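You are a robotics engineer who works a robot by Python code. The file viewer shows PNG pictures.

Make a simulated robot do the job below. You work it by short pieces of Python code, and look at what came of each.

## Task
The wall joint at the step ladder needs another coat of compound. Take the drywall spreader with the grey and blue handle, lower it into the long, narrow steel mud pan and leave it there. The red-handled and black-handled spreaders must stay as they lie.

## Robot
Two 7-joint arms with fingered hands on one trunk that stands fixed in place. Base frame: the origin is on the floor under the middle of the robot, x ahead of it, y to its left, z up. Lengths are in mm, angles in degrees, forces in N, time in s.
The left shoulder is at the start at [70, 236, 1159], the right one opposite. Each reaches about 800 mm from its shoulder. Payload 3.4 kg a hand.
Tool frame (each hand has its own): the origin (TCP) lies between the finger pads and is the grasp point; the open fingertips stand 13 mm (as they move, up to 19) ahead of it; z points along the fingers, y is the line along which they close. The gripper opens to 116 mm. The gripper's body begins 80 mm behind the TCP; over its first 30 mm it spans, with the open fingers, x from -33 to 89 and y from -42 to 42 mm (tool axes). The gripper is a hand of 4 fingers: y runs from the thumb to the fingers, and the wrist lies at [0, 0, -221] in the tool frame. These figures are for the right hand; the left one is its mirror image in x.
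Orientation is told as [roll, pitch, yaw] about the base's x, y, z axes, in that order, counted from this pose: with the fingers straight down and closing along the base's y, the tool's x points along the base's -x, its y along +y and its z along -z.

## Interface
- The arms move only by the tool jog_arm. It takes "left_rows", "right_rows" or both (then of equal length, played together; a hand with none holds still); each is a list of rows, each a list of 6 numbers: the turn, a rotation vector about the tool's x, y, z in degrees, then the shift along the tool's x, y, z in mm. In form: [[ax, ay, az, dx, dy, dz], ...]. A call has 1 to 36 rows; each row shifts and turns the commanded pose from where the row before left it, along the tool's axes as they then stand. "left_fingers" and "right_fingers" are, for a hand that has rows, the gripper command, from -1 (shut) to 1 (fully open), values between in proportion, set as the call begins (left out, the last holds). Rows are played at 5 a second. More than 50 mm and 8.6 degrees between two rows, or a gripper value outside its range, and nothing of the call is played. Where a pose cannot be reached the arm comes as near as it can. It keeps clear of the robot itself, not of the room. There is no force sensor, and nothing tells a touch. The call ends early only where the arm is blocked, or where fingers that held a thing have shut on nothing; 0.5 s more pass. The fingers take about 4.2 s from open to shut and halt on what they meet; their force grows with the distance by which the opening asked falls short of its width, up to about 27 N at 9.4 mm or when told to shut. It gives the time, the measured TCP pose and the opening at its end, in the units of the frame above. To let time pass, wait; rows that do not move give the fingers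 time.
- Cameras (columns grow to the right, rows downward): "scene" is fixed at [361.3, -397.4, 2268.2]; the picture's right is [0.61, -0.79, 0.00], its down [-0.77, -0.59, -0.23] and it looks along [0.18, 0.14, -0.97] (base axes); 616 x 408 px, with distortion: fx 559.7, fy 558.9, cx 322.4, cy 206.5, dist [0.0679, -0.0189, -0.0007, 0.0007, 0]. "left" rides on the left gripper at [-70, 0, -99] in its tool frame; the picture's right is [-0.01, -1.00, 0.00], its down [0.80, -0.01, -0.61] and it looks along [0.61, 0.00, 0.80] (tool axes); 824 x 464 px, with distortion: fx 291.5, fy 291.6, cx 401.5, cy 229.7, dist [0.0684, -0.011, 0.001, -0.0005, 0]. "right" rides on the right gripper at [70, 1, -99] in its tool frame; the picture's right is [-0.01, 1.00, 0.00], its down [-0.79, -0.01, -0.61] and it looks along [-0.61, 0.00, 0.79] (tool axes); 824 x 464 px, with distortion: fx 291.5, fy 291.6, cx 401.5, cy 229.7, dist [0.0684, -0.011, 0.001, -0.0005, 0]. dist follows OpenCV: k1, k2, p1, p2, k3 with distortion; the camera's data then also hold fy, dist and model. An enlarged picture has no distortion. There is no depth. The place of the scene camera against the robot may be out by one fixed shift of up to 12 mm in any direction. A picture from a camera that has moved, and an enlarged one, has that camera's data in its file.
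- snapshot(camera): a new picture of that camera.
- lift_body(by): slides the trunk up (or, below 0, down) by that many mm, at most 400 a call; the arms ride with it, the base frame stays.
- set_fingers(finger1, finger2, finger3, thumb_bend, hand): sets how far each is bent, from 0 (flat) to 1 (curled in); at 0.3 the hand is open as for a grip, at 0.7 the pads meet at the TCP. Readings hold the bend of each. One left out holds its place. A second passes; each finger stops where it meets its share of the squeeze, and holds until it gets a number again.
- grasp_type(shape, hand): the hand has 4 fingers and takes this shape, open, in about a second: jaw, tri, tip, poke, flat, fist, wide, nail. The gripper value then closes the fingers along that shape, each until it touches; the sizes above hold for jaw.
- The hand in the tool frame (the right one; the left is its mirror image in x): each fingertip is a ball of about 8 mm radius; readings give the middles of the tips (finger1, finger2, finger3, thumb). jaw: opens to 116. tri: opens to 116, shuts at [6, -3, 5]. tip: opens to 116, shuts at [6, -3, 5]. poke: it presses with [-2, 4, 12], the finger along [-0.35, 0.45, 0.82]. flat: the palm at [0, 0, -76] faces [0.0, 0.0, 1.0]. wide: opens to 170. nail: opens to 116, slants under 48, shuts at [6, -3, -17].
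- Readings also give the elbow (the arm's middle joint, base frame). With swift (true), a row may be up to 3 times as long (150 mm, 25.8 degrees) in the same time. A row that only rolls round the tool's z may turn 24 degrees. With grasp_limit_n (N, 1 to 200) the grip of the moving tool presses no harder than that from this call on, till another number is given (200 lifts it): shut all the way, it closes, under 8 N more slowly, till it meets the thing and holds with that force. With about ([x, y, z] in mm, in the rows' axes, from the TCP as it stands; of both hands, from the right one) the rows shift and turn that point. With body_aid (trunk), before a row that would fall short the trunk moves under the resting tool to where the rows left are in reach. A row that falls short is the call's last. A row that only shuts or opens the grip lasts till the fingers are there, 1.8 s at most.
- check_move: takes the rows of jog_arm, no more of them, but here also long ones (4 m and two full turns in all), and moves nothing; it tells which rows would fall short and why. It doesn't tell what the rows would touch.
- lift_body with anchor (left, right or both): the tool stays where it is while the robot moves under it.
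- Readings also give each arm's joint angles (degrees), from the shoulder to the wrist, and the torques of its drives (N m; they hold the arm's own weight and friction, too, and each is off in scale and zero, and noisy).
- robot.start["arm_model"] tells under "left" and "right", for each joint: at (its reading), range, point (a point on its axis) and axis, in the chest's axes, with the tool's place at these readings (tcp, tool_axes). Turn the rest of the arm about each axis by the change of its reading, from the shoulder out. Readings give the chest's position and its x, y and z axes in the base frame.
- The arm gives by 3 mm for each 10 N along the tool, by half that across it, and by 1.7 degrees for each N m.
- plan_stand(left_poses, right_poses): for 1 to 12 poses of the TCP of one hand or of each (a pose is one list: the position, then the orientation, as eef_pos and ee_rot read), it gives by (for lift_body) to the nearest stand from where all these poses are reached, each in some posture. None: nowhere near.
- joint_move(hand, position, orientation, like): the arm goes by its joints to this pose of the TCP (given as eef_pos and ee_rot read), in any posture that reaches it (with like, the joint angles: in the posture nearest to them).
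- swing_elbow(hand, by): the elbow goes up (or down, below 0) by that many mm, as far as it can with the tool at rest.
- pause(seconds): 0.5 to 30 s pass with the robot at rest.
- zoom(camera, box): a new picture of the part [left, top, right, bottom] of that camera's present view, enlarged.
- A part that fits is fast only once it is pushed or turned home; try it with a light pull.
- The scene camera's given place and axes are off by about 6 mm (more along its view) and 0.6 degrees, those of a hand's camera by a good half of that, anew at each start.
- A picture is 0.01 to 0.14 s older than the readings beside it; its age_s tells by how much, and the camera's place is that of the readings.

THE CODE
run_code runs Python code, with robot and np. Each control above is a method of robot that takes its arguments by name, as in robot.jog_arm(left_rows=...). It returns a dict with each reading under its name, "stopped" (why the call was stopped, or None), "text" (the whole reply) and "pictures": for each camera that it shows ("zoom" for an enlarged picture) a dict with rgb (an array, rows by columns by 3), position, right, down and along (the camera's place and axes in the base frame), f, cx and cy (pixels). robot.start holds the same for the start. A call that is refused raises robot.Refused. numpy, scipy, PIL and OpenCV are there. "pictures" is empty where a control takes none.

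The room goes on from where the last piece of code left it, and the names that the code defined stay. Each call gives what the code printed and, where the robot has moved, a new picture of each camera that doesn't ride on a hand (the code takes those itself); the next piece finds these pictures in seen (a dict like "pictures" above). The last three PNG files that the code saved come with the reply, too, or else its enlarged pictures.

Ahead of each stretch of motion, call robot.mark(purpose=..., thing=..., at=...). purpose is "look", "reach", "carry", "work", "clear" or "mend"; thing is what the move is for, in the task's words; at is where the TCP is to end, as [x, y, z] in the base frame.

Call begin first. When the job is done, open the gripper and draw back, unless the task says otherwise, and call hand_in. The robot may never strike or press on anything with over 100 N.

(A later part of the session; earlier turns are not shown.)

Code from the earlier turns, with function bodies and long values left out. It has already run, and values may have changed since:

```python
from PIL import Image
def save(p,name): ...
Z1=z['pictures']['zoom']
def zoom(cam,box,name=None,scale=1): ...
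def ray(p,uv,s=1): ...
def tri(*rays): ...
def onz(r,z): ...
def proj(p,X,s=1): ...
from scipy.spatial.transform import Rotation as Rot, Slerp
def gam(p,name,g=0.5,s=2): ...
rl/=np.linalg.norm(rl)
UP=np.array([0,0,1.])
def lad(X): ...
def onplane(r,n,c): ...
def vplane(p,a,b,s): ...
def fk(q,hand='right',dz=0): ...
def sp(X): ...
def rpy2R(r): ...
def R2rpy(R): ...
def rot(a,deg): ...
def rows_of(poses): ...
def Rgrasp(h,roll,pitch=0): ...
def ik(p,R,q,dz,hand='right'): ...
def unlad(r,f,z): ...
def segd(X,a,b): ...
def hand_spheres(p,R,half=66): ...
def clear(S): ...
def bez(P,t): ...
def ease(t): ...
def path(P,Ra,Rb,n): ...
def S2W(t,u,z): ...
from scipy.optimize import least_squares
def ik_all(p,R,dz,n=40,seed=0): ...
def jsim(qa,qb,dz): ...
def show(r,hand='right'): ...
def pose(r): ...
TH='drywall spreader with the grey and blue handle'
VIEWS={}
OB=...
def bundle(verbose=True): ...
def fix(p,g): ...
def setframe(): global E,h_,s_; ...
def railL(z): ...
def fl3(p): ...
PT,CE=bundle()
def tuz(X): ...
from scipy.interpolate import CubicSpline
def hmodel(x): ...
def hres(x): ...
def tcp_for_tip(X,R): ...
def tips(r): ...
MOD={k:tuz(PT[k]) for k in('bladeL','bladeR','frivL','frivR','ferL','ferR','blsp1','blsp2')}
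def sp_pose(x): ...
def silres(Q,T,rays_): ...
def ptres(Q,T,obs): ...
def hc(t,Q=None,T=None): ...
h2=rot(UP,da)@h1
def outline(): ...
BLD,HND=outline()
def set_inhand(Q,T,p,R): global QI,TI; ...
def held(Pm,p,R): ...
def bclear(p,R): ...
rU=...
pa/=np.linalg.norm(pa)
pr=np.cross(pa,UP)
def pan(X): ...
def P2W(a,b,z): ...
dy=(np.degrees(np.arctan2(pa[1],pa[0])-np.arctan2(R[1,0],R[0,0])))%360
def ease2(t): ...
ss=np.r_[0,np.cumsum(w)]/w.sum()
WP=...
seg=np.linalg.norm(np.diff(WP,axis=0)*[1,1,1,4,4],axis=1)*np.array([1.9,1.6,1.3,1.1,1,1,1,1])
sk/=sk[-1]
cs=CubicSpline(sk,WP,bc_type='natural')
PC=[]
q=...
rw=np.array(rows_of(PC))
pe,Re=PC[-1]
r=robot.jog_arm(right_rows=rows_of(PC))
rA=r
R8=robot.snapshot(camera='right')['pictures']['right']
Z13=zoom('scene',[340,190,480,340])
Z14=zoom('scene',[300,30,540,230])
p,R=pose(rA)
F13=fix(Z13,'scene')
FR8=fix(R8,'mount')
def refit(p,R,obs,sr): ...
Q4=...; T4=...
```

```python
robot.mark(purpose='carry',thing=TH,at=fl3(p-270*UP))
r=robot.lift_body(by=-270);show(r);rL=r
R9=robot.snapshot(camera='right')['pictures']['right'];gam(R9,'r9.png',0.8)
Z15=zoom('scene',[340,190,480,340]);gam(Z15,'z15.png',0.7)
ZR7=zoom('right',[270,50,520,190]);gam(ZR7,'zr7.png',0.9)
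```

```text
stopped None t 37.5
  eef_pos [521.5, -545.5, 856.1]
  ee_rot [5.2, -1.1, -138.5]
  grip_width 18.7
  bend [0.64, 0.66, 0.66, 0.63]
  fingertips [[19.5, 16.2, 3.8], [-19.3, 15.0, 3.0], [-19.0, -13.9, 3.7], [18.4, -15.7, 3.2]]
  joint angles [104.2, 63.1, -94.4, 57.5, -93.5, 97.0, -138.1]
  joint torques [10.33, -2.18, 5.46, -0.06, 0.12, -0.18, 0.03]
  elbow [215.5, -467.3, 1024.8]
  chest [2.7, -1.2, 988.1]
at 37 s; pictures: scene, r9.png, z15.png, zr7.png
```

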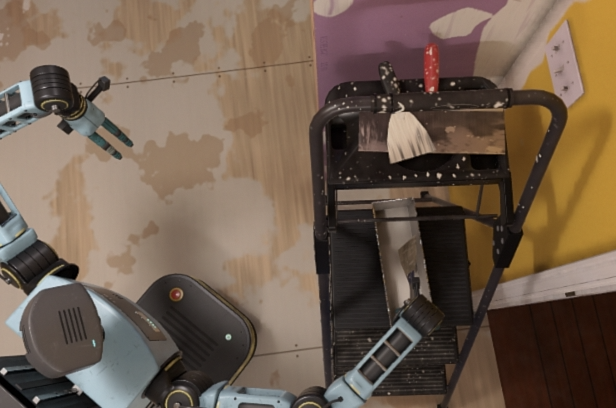

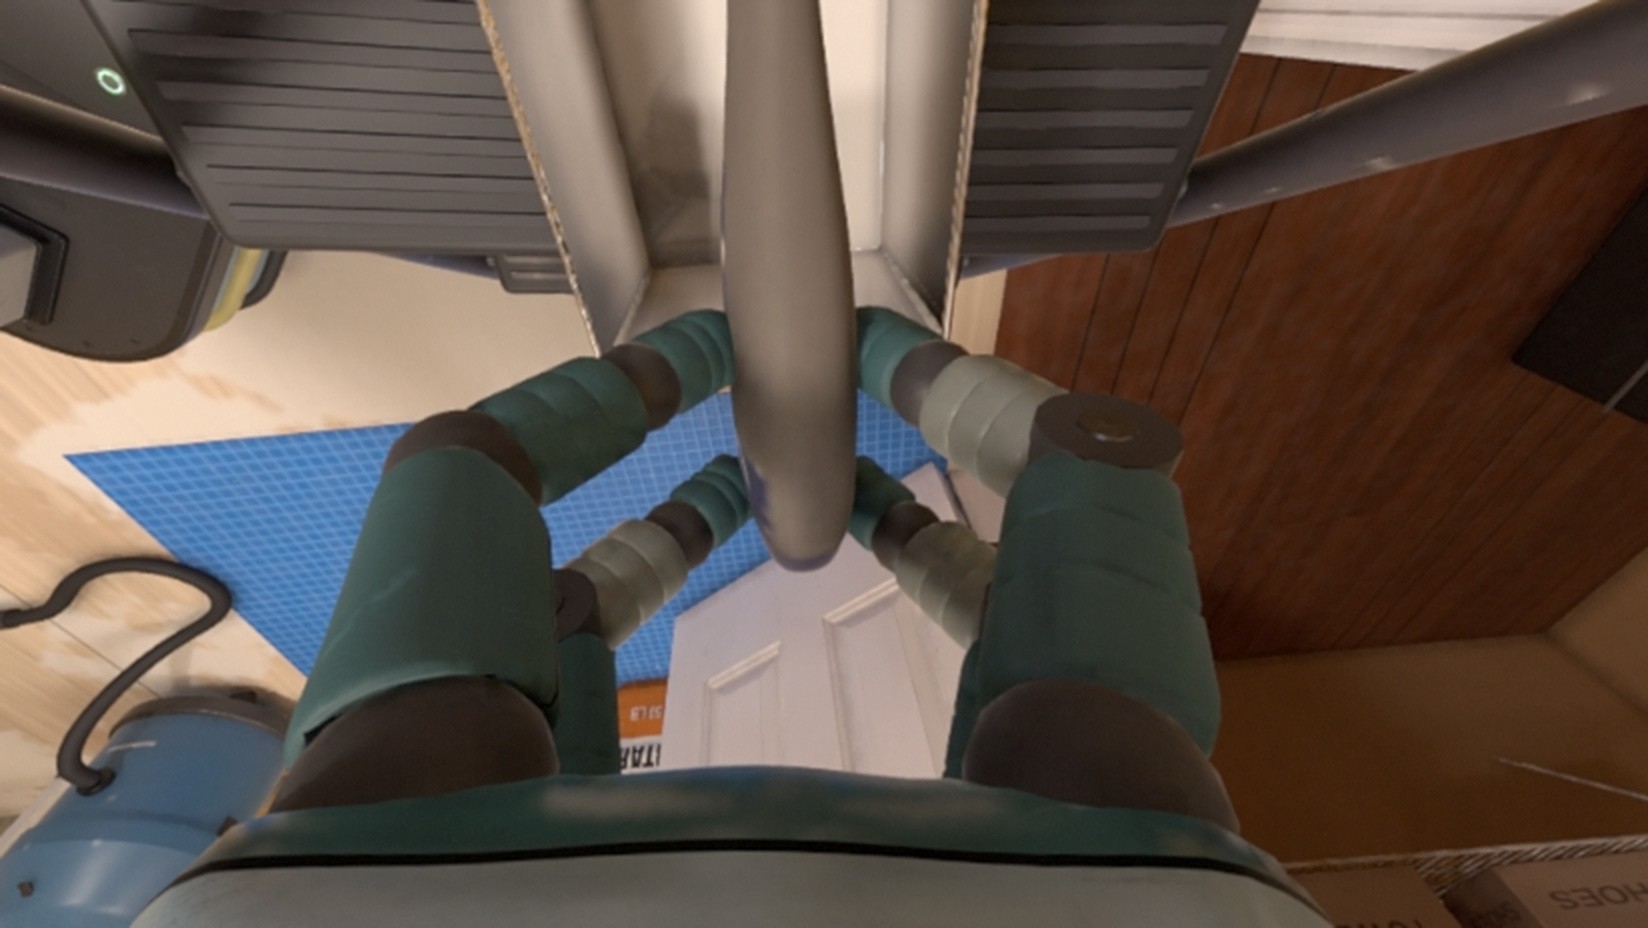

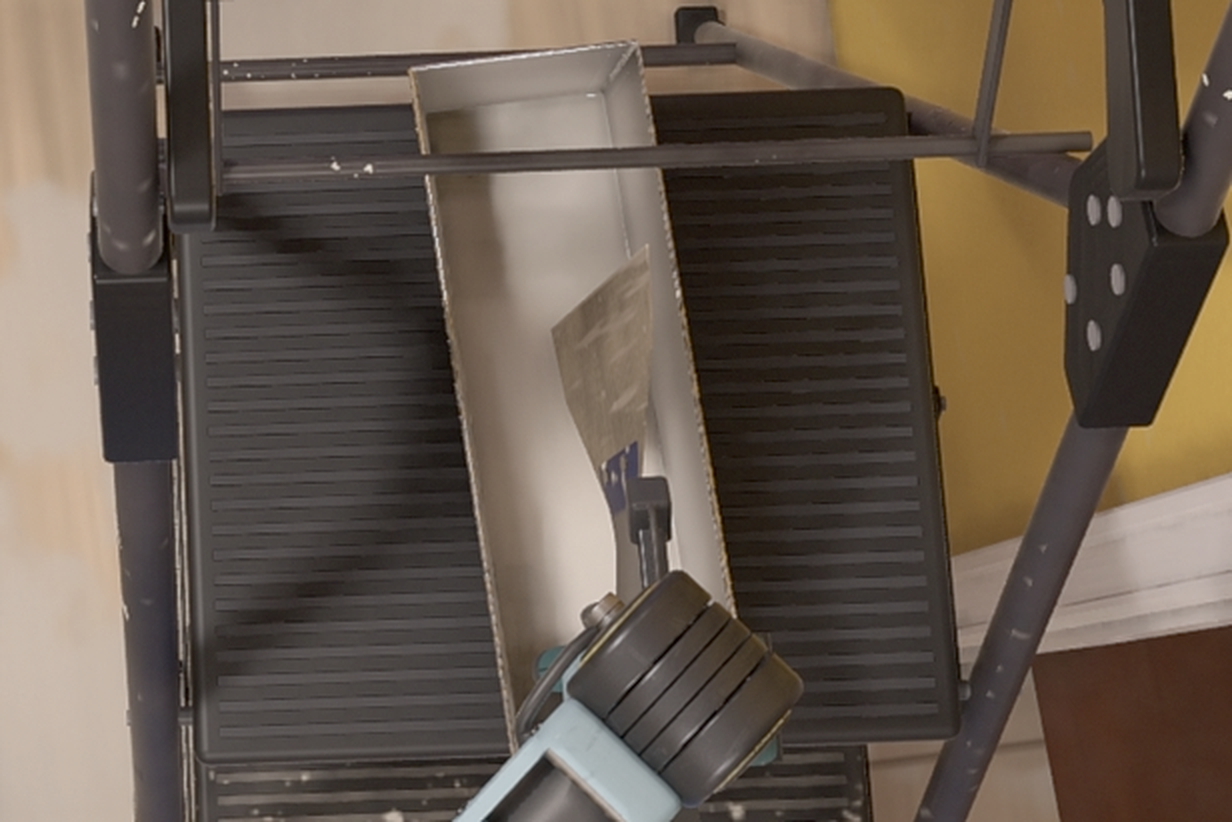

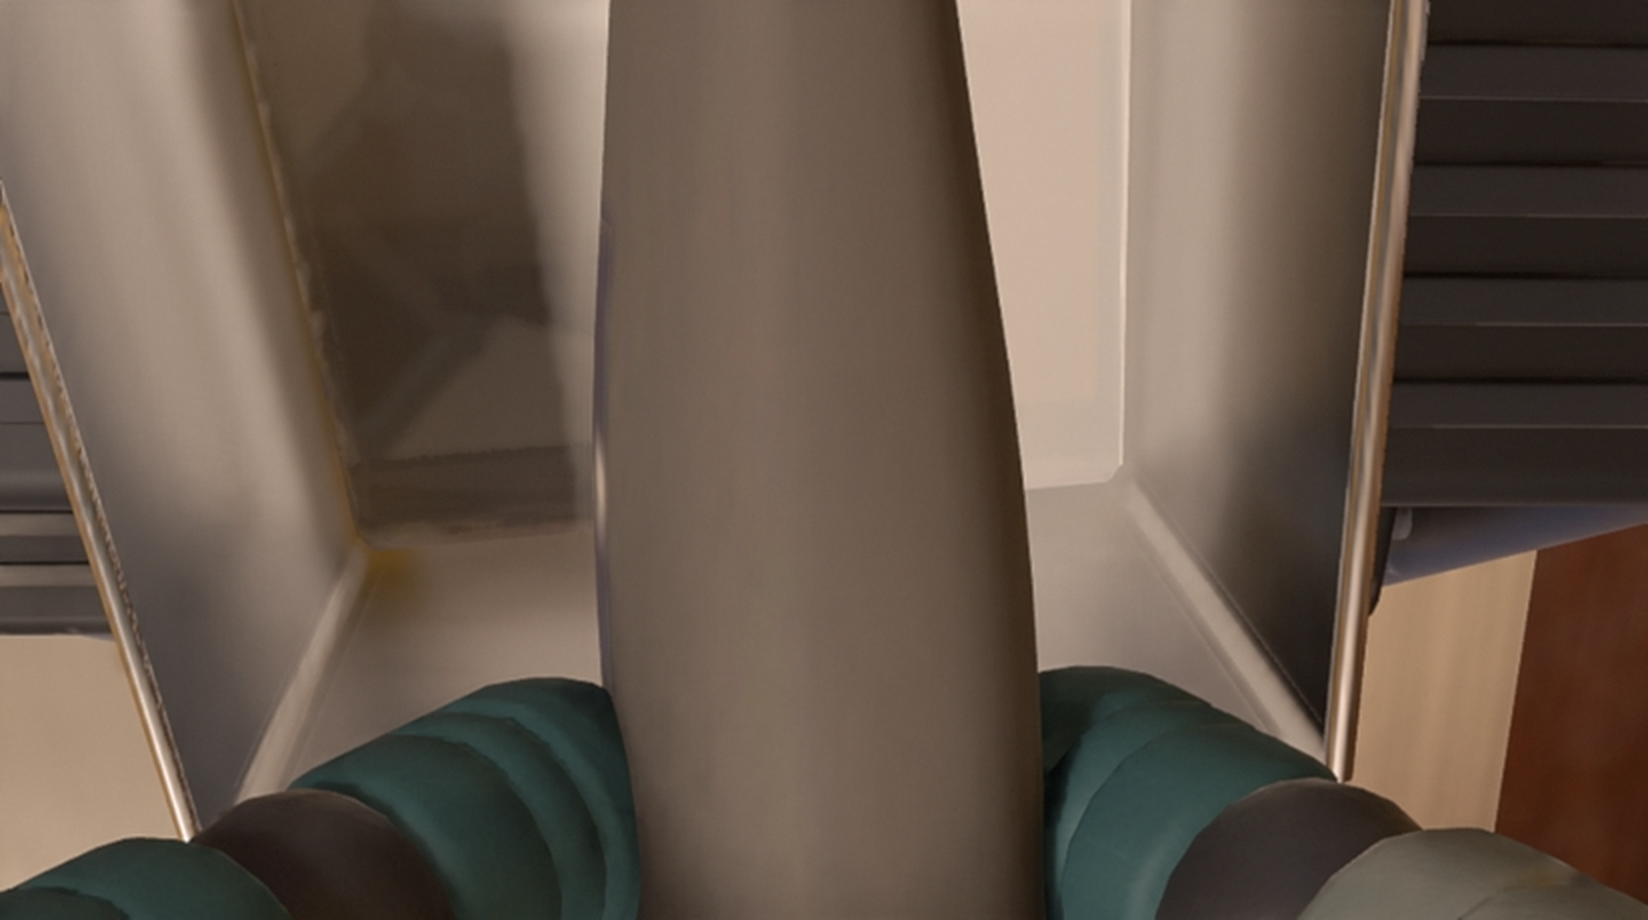

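```python
CEold=dict(CE);PTold=dict(PT)
VIEWS['R8']=(R8,2,'h3');VIEWS['ZR7']=(ZR7,2,'h4');VIEWS['R9']=(R9,2,'h4');VIEWS['Z13']=(Z13,2,'scene')
OB['panNL']['R8']=(668,170);OB['botNR']['ZR7']=(1121,478)
OB['botNL']={'ZR7':(362,547),'R8':(690,131),'Z13':(520,749)}
OB['mat']={'R8':(183,371),'R9':(63,454)}
OB['rs1']={'R8':(1040,69),'R9':(1379,163),'Z13':(1019,628)}
OB['rs2']={'R8':(1071,29),'R9':(1590,94),'Z13':(1046,549)}
OB['rs3']={'R8':(1009,91),'R9':(1272,191),'Z13':(998,675)}
OB['led']={'R8':(284,49),'R9':(111,80)}
PT,CE=bundle(False)
for g in CE: print(g,CE[g].round(2).tolist())
for k in('panFL','panFR','panNL','panNR','botFR','botNR','botNL','mat'): print(k,pan(PT[k]))
FZ7=fix(ZR7,'h4');FR9=fix(R9,'h4');zr=PT['panNL'][2]
for uv in [(5,220),(185,830),(1410,10),(1340,770)]: print('rim',pan(onz(ray(FZ7,uv,2),zr)))
for uv in [(484,8),(983,8)]: print('rim',pan(onz(ray(FR9,uv,2),zr)))
p,R=pose(rL);F15=fix(Z15,'scene')
print('pred',[proj(F15,held(MOD[k],p,R),2)[0] for k in('bladeL','bladeR')],'seen (648,244) (551,331)')
print([pan(held(MOD[k],p,R)) for k in('bladeL','bladeR')],pan(p))
for n_,a in [('thumb PIP',(460,490)),('f1 PIP',(1108,490))]:
    print(n_,R.T@(onplane(ray(FR9,a,2),R[:,0],R[:,0]@p+16.3)-p))
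```

```text
h0 [0.2, -0.16, -0.13, 3.03, 0.06, -1.72]
h1 [0.23, -0.19, 0.01, 3.18, 0.37, -2.67]
h2 [0.17, -0.17, -0.14, 2.99, 0.05, -2.37]
h3 [0.16, -0.09, -0.08, 3.65, 0.55, -2.4]
h4 [0.19, -0.15, -0.13, 2.66, -0.29, -2.21]
scene [-0.18, -0.62, 0.22, 0.08, 3.18, 3.24]
mount [0.19, -0.15, -0.1, 3.05, 0.14, -2.26]
panFL [342.6 -60.8 781.6]
panFR [341.3  51.6 781.2]
panNL [ -2.1 -62.7 781.5]
panNR [ -2.2  52.1 781.6]
botFR [331.5  41.4 718.2]
botNR [  8.1  42.7 718.2]
botNL [  8.9 -50.3 719.4]
mat [ -473.5 -1194.6    23.1]
rim [ 59.2 -60.5 781.5]
rim [  4.7 -61.4 781.5]
rim [ 65.5  52.6 781.5]
rim [ -1.1  53.  781.5]
rim [ 90.3 -61.  781.5]
rim [ 83.8  53.  781.5]
pred [array([652.8, 245.1]), array([556. , 326.5])] seen (648,244) (551,331)
[array([219.4,  21.1, 905.4]), array([208.7,  -6.1, 755.7])] [ 16.8  -4.5 856.1]
thumb PIP [ 16.3 -47.2 -33.7]
f1 PIP [ 16.3  48.9 -34.4]
at 37 s; pictures: none, as the robot has not moved
```

```python
p,R=pose(rL);ZF=718.5
def final(x): return P2W(68,-8.3,x[0]),rot(pr,x[1])@rot(UP,3.5)@rot(pa,11.5)@R
sol=least_squares(lambda x:[held(BLD,*final(x))[:,2].min()-ZF-0.5,held(HND,*final(x))[:,2].min()-ZF-2.5],[750,14]);print(sol.x)
pF,RF=final(sol.x)
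PF=path([p,P2W(62,-6,825),P2W(68,-8,790),pF],R,RF,13)
for x in PF:
    Hh=np.array([pan(v) for v in held(HND,*x)])
    print(pan(x[0]),'corner',pan(held(MOD['bladeR'],*x)),'end-rim',round(np.hypot(Hh[:,0]+2,Hh[:,2]-781.5).min()),bclear(*x))
print('knuckles',[pan(pF+RF@[x,y,-38]) for x in(19,-19) for y in(41.5,-41.5)],'top corner',pan(held(MOD['bladeL'],pF,RF)))
print(ik(pF,RF,rL['right_joint angles'],-171))
print(robot.check_move(right_rows=rows_of(PF))['text'])
```

```text
[751.6  19.2]
[ 16.8  -4.5 856.1] corner [208.7  -6.1 755.7] end-rim 46 (40, 'blade', 'rod')
[ 22.2  -4.7 852.3] corner [215.4  -7.8 754.4] end-rim 43 (35, 'blade', 'rod')
[ 29.2  -5.  846.7] corner [224.2 -10.2 752.6] end-rim 40 (29, 'blade', 'rod')
[ 37.   -5.3 839.6] corner [234.1 -13.2 750.3] end-rim 36 (23, 'blade', 'rod')
[ 44.6  -5.7 831.2] corner [244.1 -16.5 747.6] end-rim 32 (17, 'blade', 'rod')
[ 51.4  -6.2 821.8] corner [253.3 -20.2 744.6] end-rim 27 (14, 'blade', 'rod')
[ 57.   -6.6 811.8] corner [261.1 -23.9 741.4] end-rim 24 (14, 'blade', 'rod')
[ 61.3  -7.1 801.3] corner [267.4 -27.5 738. ] end-rim 26 (16, 'blade', 'rod')
[ 64.3  -7.4 790.8] corner [272.2 -30.9 734.6] end-rim 28 (19, 'blade', 'rod')
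[ 66.2  -7.8 780.7] corner [275.5 -33.9 731.3] end-rim 31 (24, 'blade', 'rod')
[ 67.3  -8.  771.3] corner [277.6 -36.6 728.1] end-rim 36 (29, 'blade', 'rod')
[ 67.8  -8.2 763. ] corner [278.9 -38.8 725.3] end-rim 42 (33, 'blade', 'rod')
[ 68.   -8.3 756.3] corner [279.6 -40.4 723.1] end-rim 47 (37, 'blade', 'rod')
[ 68.   -8.3 751.6] corner [279.9 -41.5 721.5] end-rim 51 (40, 'blade', 'rod')
knuckles [array([ 76.6,  36.9, 789.1]), array([ 73.1, -45.6, 797.5]), array([ 40.3,  37.3, 777.7]), array([ 36.8, -45.2, 786.1])] top corner [246.8  14.2 859.5]
(array([  86.6,   55.4,  -90. ,   36.3,  -70.4,   85. , -156.7]), np.float64(0.019361613585823747))
every row is in reach
right fingertips at the last pose, as now bent (base frame): [[581.0, -501.0, 752.0], [555.0, -526.0, 742.0], [534.0, -506.0, 744.0], [558.0, -481.0, 756.0]]
at 37 s; pictures: scene
```

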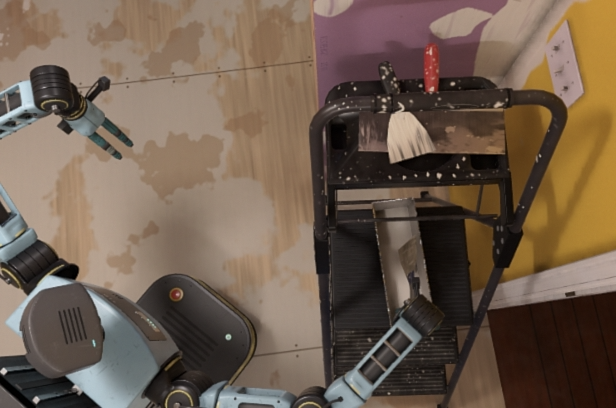

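```python
pF=pF-1.2*pr
PF=path([p,P2W(54,-6,825),P2W(66,-9,790),pF],R,RF,13)
robot.mark(purpose='carry',thing=TH,at=fl3(pF))
r=robot.jog_arm(right_rows=rows_of(PF));show(r);rF=r
p,R=pose(rF);print(pan(p),held(BLD,p,R)[:,2].min(),held(HND,p,R)[:,2].min(),pan(held(MOD['bladeR'],p,R)))
R10=robot.snapshot(camera='right')['pictures']['right'];gam(R10,'r10.png',0.8)
Z16=zoom('scene',[340,190,480,340]);gam(Z16,'z16.png',0.7)
```

```text
stopped None t 41.3
  eef_pos [554.5, -502.8, 752.5]
  ee_rot [-6.2, 17.2, -134.5]
  grip_width 18.7
  bend [0.64, 0.66, 0.67, 0.64]
  fingertips [[19.2, 17.4, 4.2], [-19.2, 14.9, 3.5], [-19.3, -12.2, 4.1], [19.0, -14.4, 2.9]]
  joint angles [85.7, 57.4, -87.2, 40.7, -72.7, 85.3, -154.3]
  joint torques [12.0, 1.03, 4.84, 0.21, 0.59, -0.06, -0.02]
  elbow [239.3, -450.1, 978.5]
  chest [2.9, -1.2, 988.1]
[ 70.3 -11.6 752.5] 719.1657536012393 721.9494350807349 [281.9 -45.7 721.4]
at 41 s; pictures: scene, r10.png, z16.png
```

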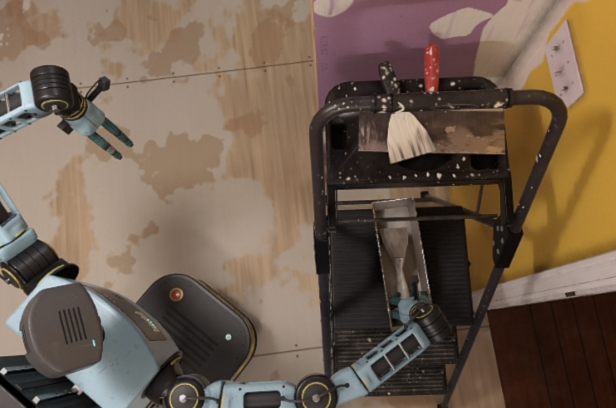

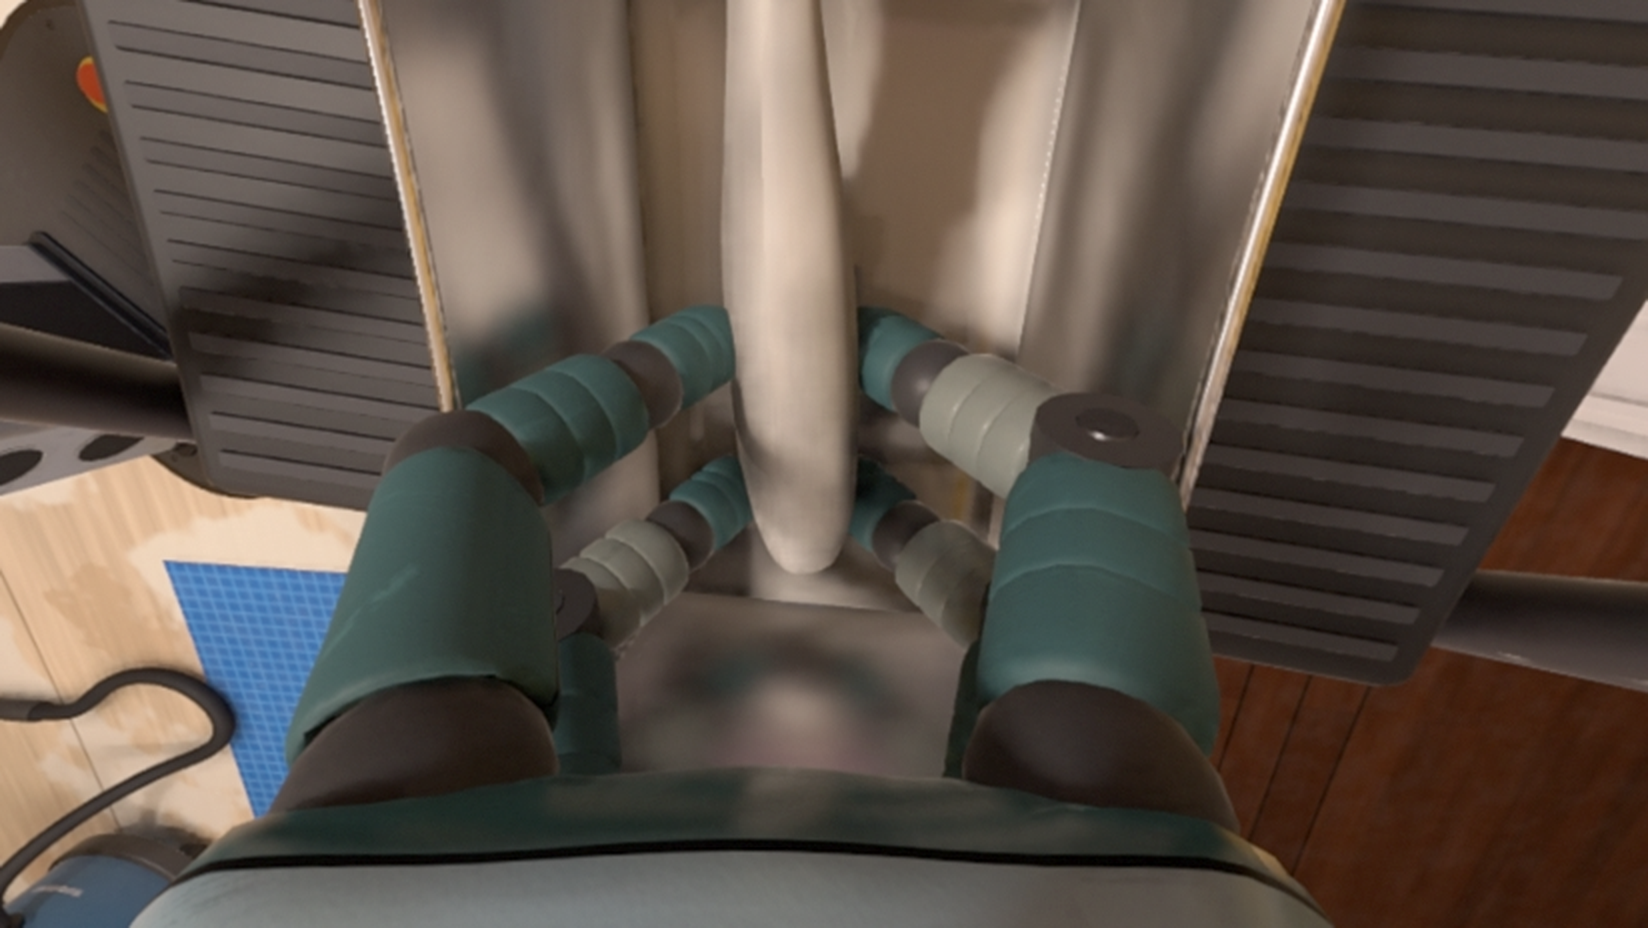

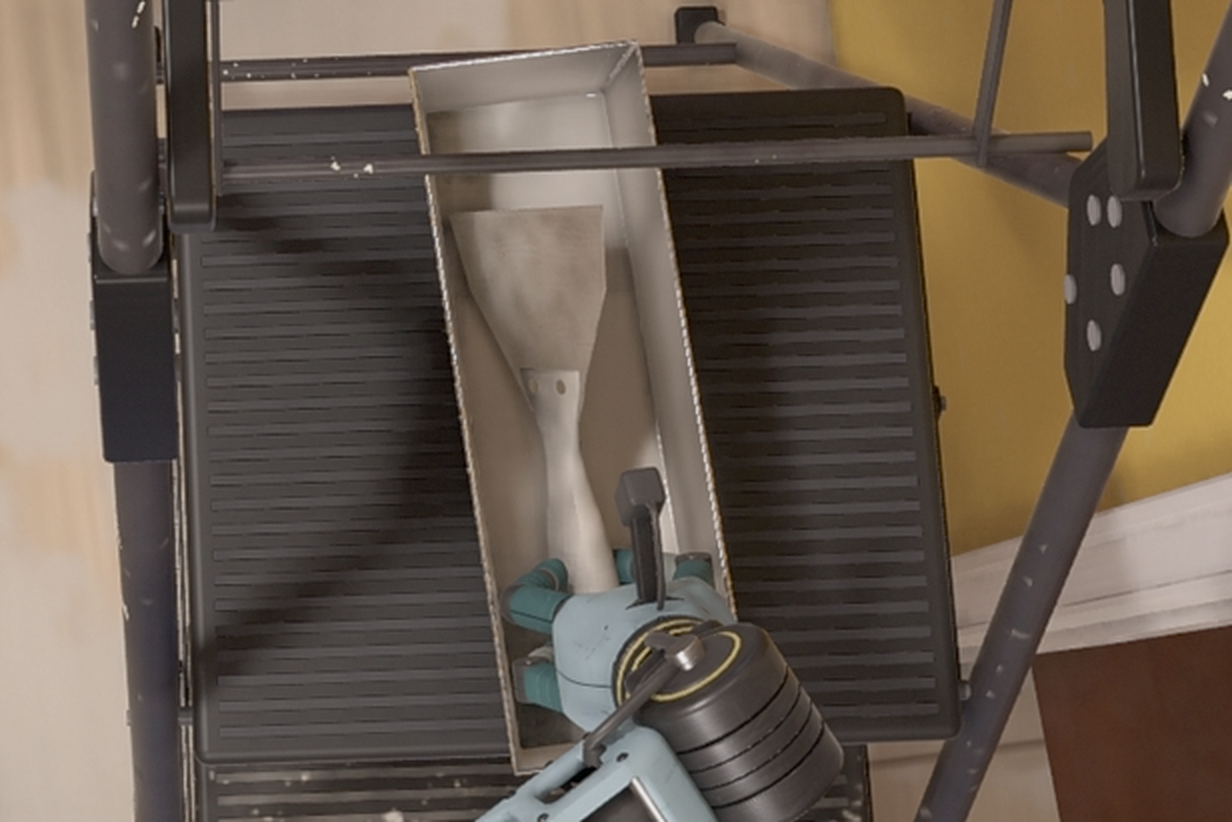

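```python
p,R=pose(rF);d=R.T@(1.5*pr-1.0*UP)
robot.mark(purpose='clear',thing=TH,at=fl3(p+R@d))
r=robot.jog_arm(right_rows=[[0,0,0,*fl3(d)]]+[[0]*6]*3,right_fingers=38/58-1);show(r);rO=r
R11=robot.snapshot(camera='right')['pictures']['right'];gam(R11,'r11.png',0.8)
Z17=zoom('scene',[340,190,480,340]);gam(Z17,'z17.png',0.7)
```

```text
stopped None t 42.7
  eef_pos [556.3, -504.4, 750.6]
  ee_rot [-6.6, 17.4, -134.7]
  grip_width 33.5
  bend [0.58, 0.62, 0.63, 0.57]
  fingertips [[18.8, 24.9, 5.2], [-18.6, 19.9, 3.5], [-19.2, -19.7, 3.8], [19.4, -26.5, 3.7]]
  joint angles [85.4, 56.6, -87.1, 39.2, -72.4, 85.5, -155.1]
  joint torques [11.01, 2.08, 3.76, -0.36, -0.04, -0.03, 0.04]
  elbow [243.0, -448.6, 978.3]
  chest [2.9, -0.8, 988.1]
at 43 s; pictures: scene, r11.png, z17.png
```

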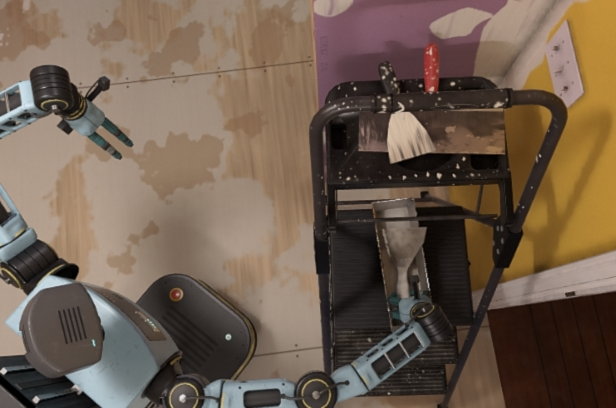

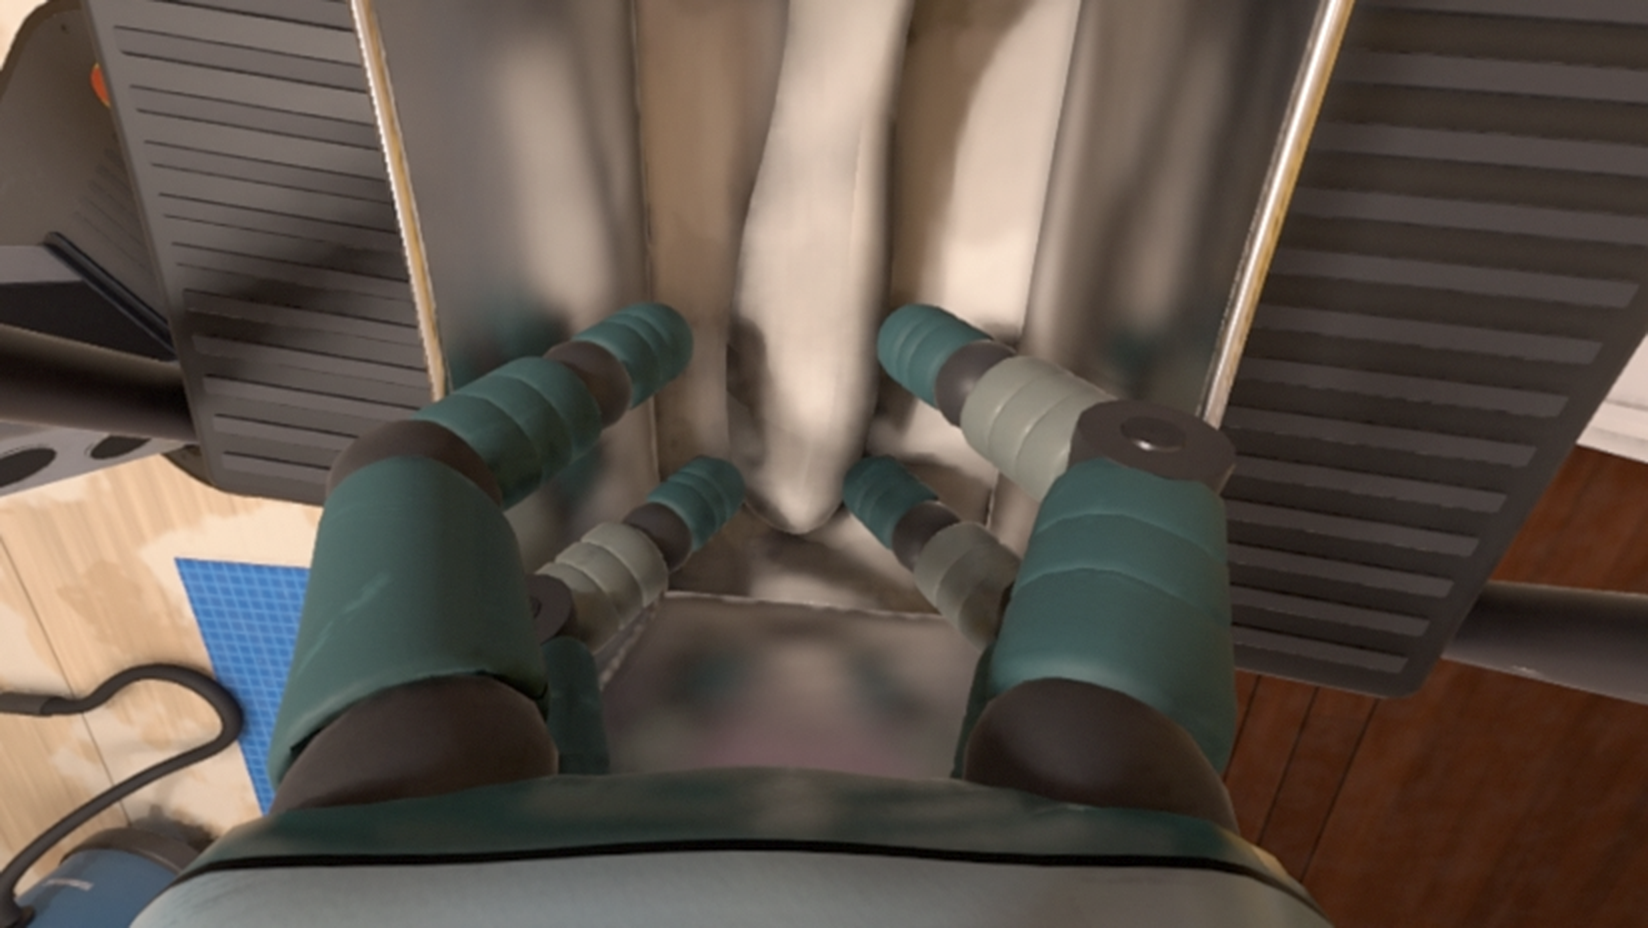

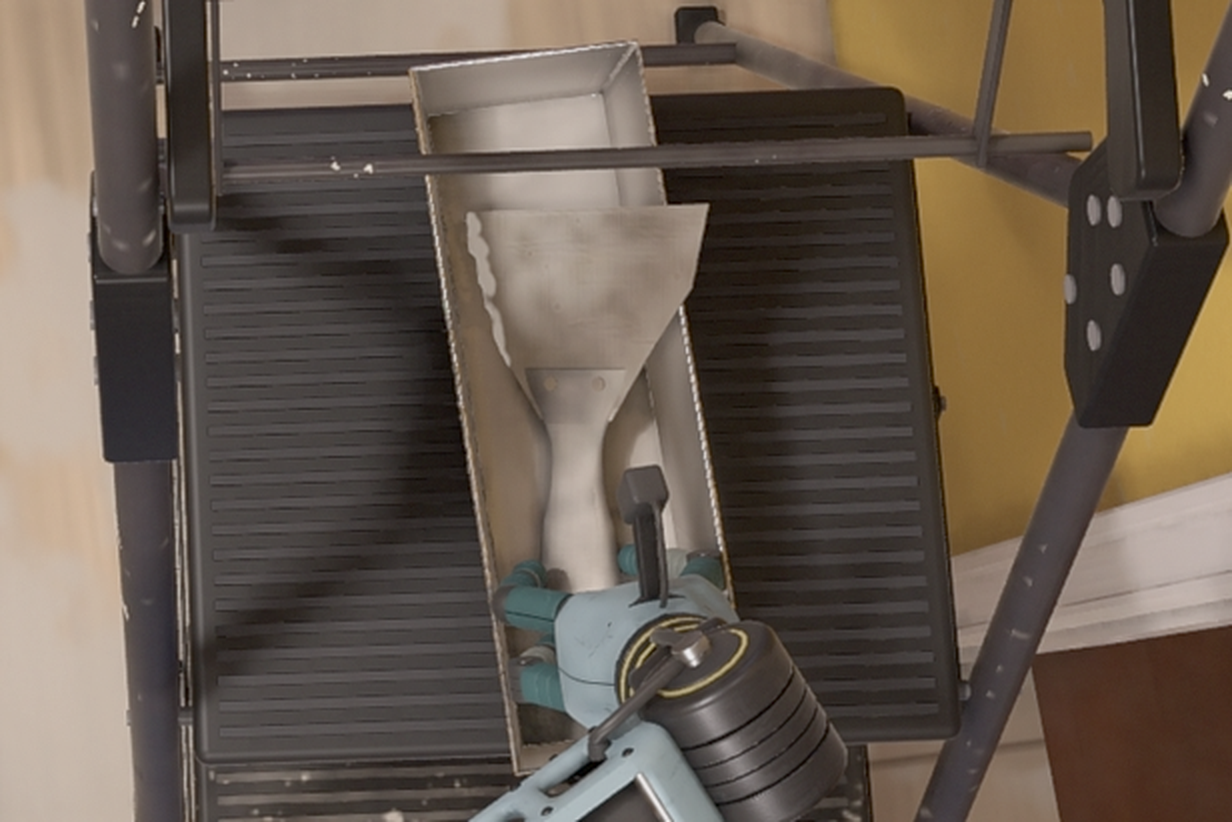

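```python
p,R=pose(rO)
zs=[0,0.3,1.2,4,10,19,31,44,55,62]
PR=[(p+z*UP,R) for z in zs]
c=robot.check_move(right_rows=rows_of(PR))['text'];print(c)
if c.startswith('every'):
    robot.mark(purpose='clear',thing=TH,at=fl3(PR[-1][0]))
    r=robot.jog_arm(right_rows=rows_of(PR),right_fingers=26/58-1);show(r);rR=r
    R12=robot.snapshot(camera='right')['pictures']['right'];gam(R12,'r12.png',0.8)
    Z18=zoom('scene',[340,190,480,340]);gam(Z18,'z18.png',0.7)
```

```text
every row is in reach
right fingertips at the last pose, as now bent (base frame): [[588.0, -507.0, 811.0], [558.0, -529.0, 801.0], [530.0, -503.0, 805.0], [550.0, -472.0, 817.0]]
stopped None t 45.2
  eef_pos [554.5, -505.1, 812.3]
  ee_rot [-6.3, 17.4, -134.7]
  grip_width 27.4
  bend [0.61, 0.61, 0.61, 0.6]
  fingertips [[18.6, 20.9, 5.3], [-19.0, 21.9, 5.4], [-18.8, -20.9, 3.6], [17.1, -20.9, 3.7]]
  joint angles [92.8, 56.6, -86.3, 39.0, -75.4, 92.6, -152.8]
  joint torques [11.34, -0.06, 4.12, 0.29, 0.35, 0.07, 0.03]
  elbow [244.9, -447.5, 1000.5]
  chest [2.7, -1.0, 988.1]
at 45 s; pictures: scene, r12.png, z18.png
```

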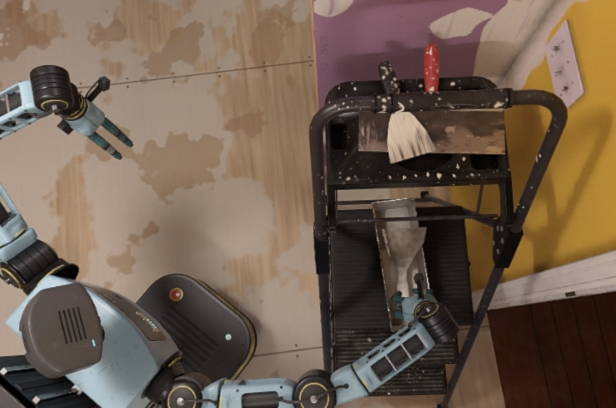

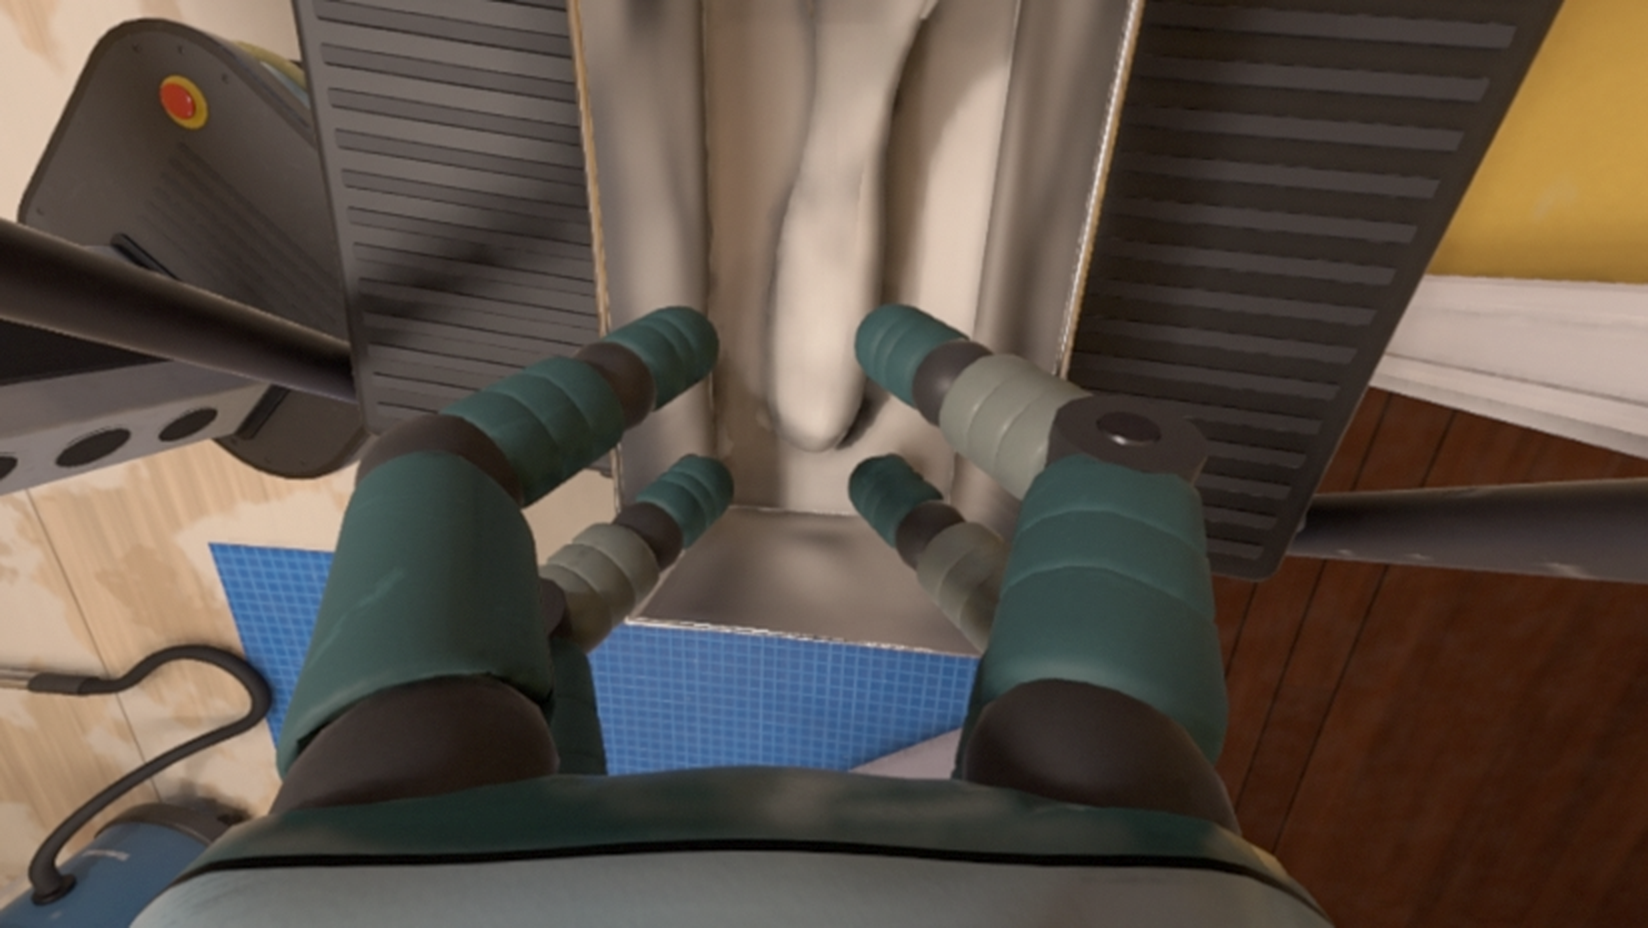

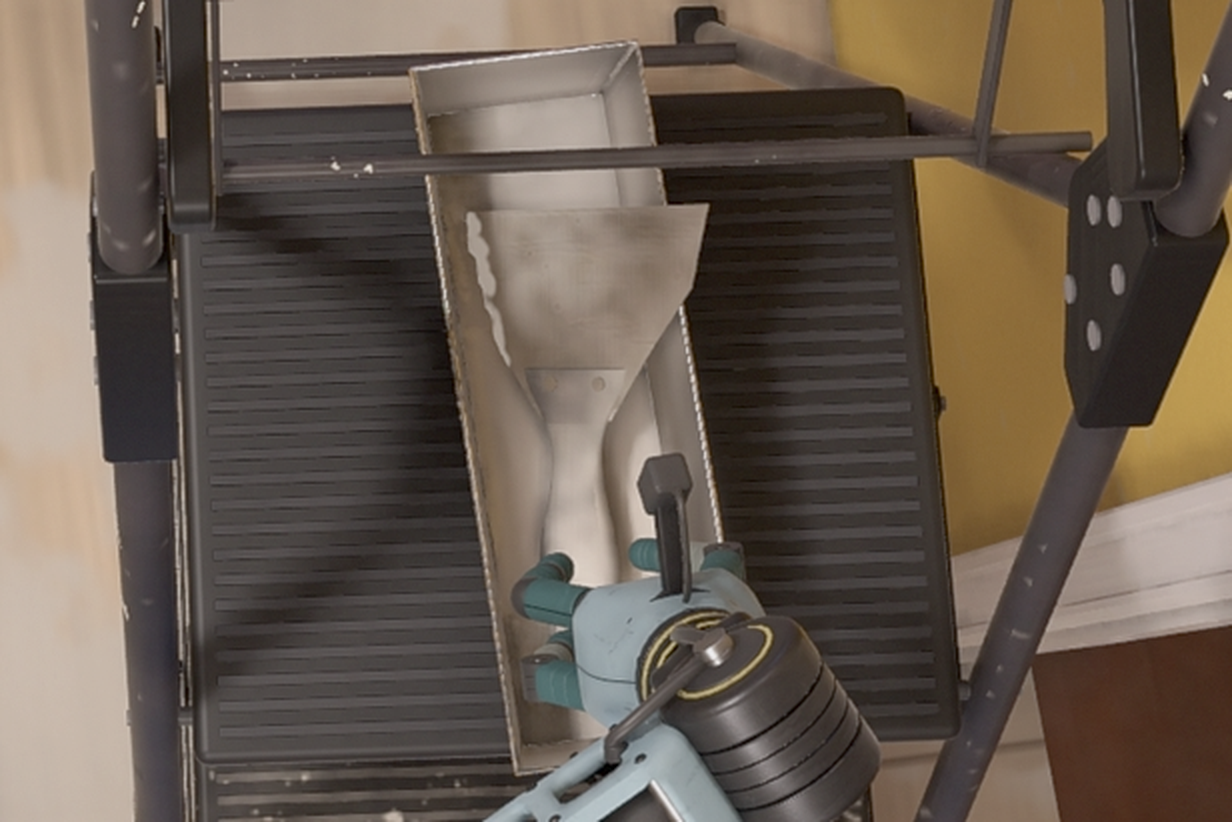

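```python
p,R=pose(rR)
pE=P2W(-95,-35,905)
PE=path([p,p+70*UP-30*pa,pE],R,R,12)
print(min(clear(hand_spheres(*x)) for x in PE))
c=robot.check_move(right_rows=rows_of(PE))['text'];print(c)
if c.startswith('every'):
    robot.mark(purpose='clear',thing=TH,at=fl3(pE))
    r=robot.jog_arm(right_rows=rows_of(PE),right_fingers=1);show(r)
    Z19=zoom('scene',[340,190,480,340]);gam(Z19,'z19.png',0.7)
    Z20=zoom('scene',[300,30,540,230])
    Image.fromarray(np.vstack([Z1['rgb'],Z20['rgb']]).astype(np.uint8)).save('cmp.png')
```

```text
(131, 'finger', 'lowL')
every row is in reach
right fingertips at the last pose, as now bent (base frame): [[450.0, -601.0, 904.0], [426.0, -627.0, 893.0], [394.0, -599.0, 898.0], [419.0, -574.0, 909.0]]
stopped None t 48.1
  eef_pos [421.4, -600.9, 903.8]
  ee_rot [-6.4, 17.5, -134.5]
  grip_width 115.1
  bend [0.3, 0.3, 0.3, 0.31]
  fingertips [[18.9, 66.9, 4.5], [-19.0, 66.1, 4.8], [-19.2, -66.0, 5.4], [17.4, -66.5, 4.6]]
  joint angles [106.5, 76.9, -82.6, 49.0, -83.3, 110.6, -159.4]
  joint torques [7.31, -4.2, 4.36, 0.91, 0.29, 0.11, -0.03]
  elbow [155.1, -496.5, 1018.0]
  chest [2.1, -2.0, 989.4]
at 48 s; pictures: scene, z19.png, cmp.png
```

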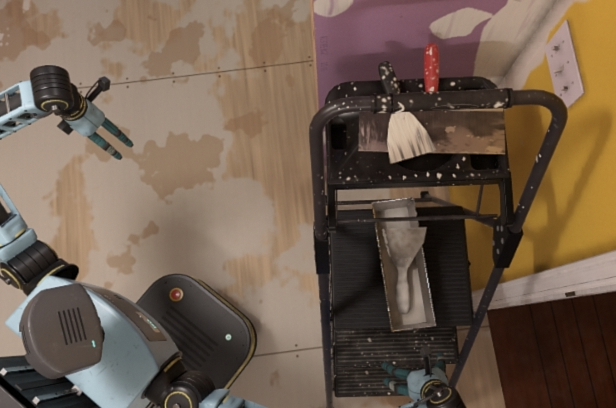

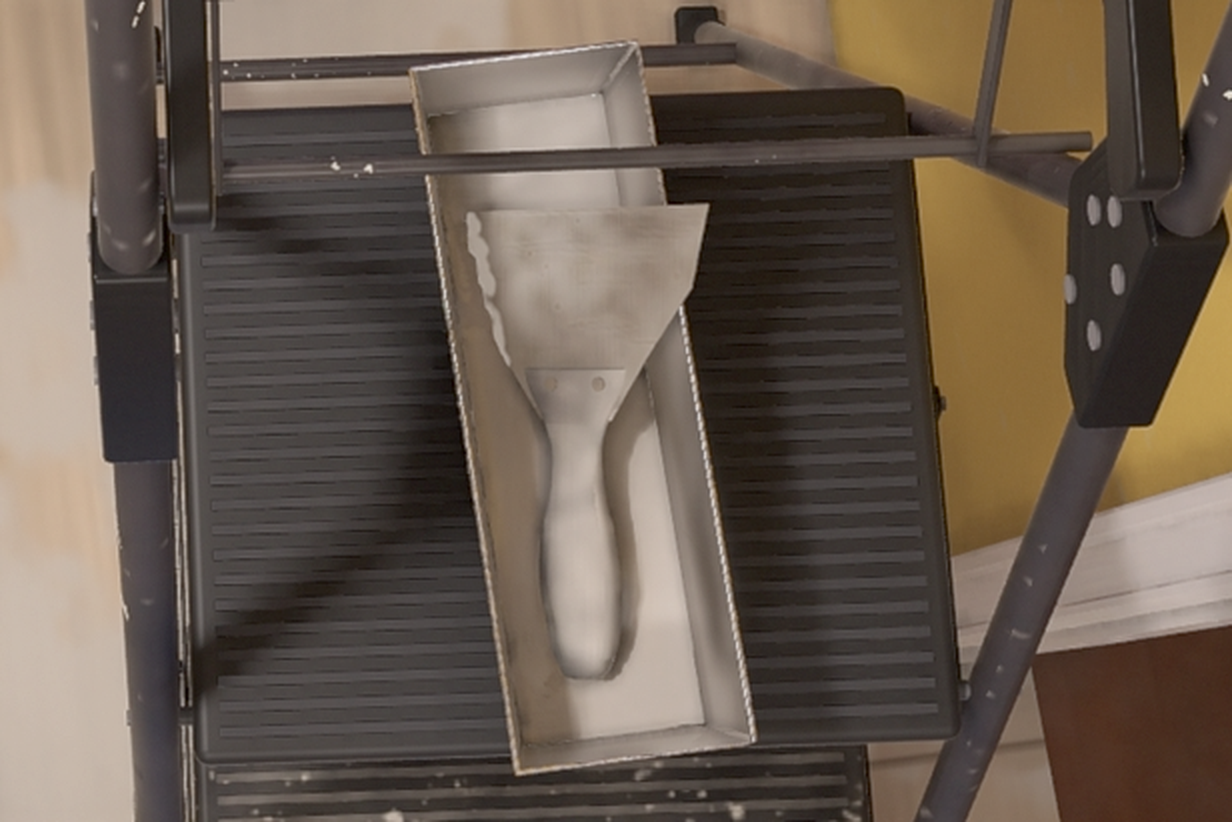

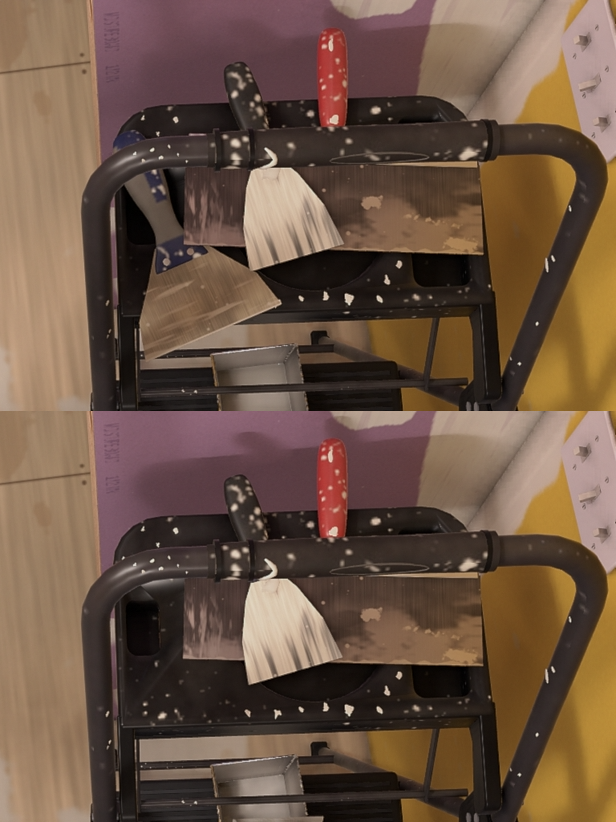

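Request:
hand_in()

```text
Handed in.
```

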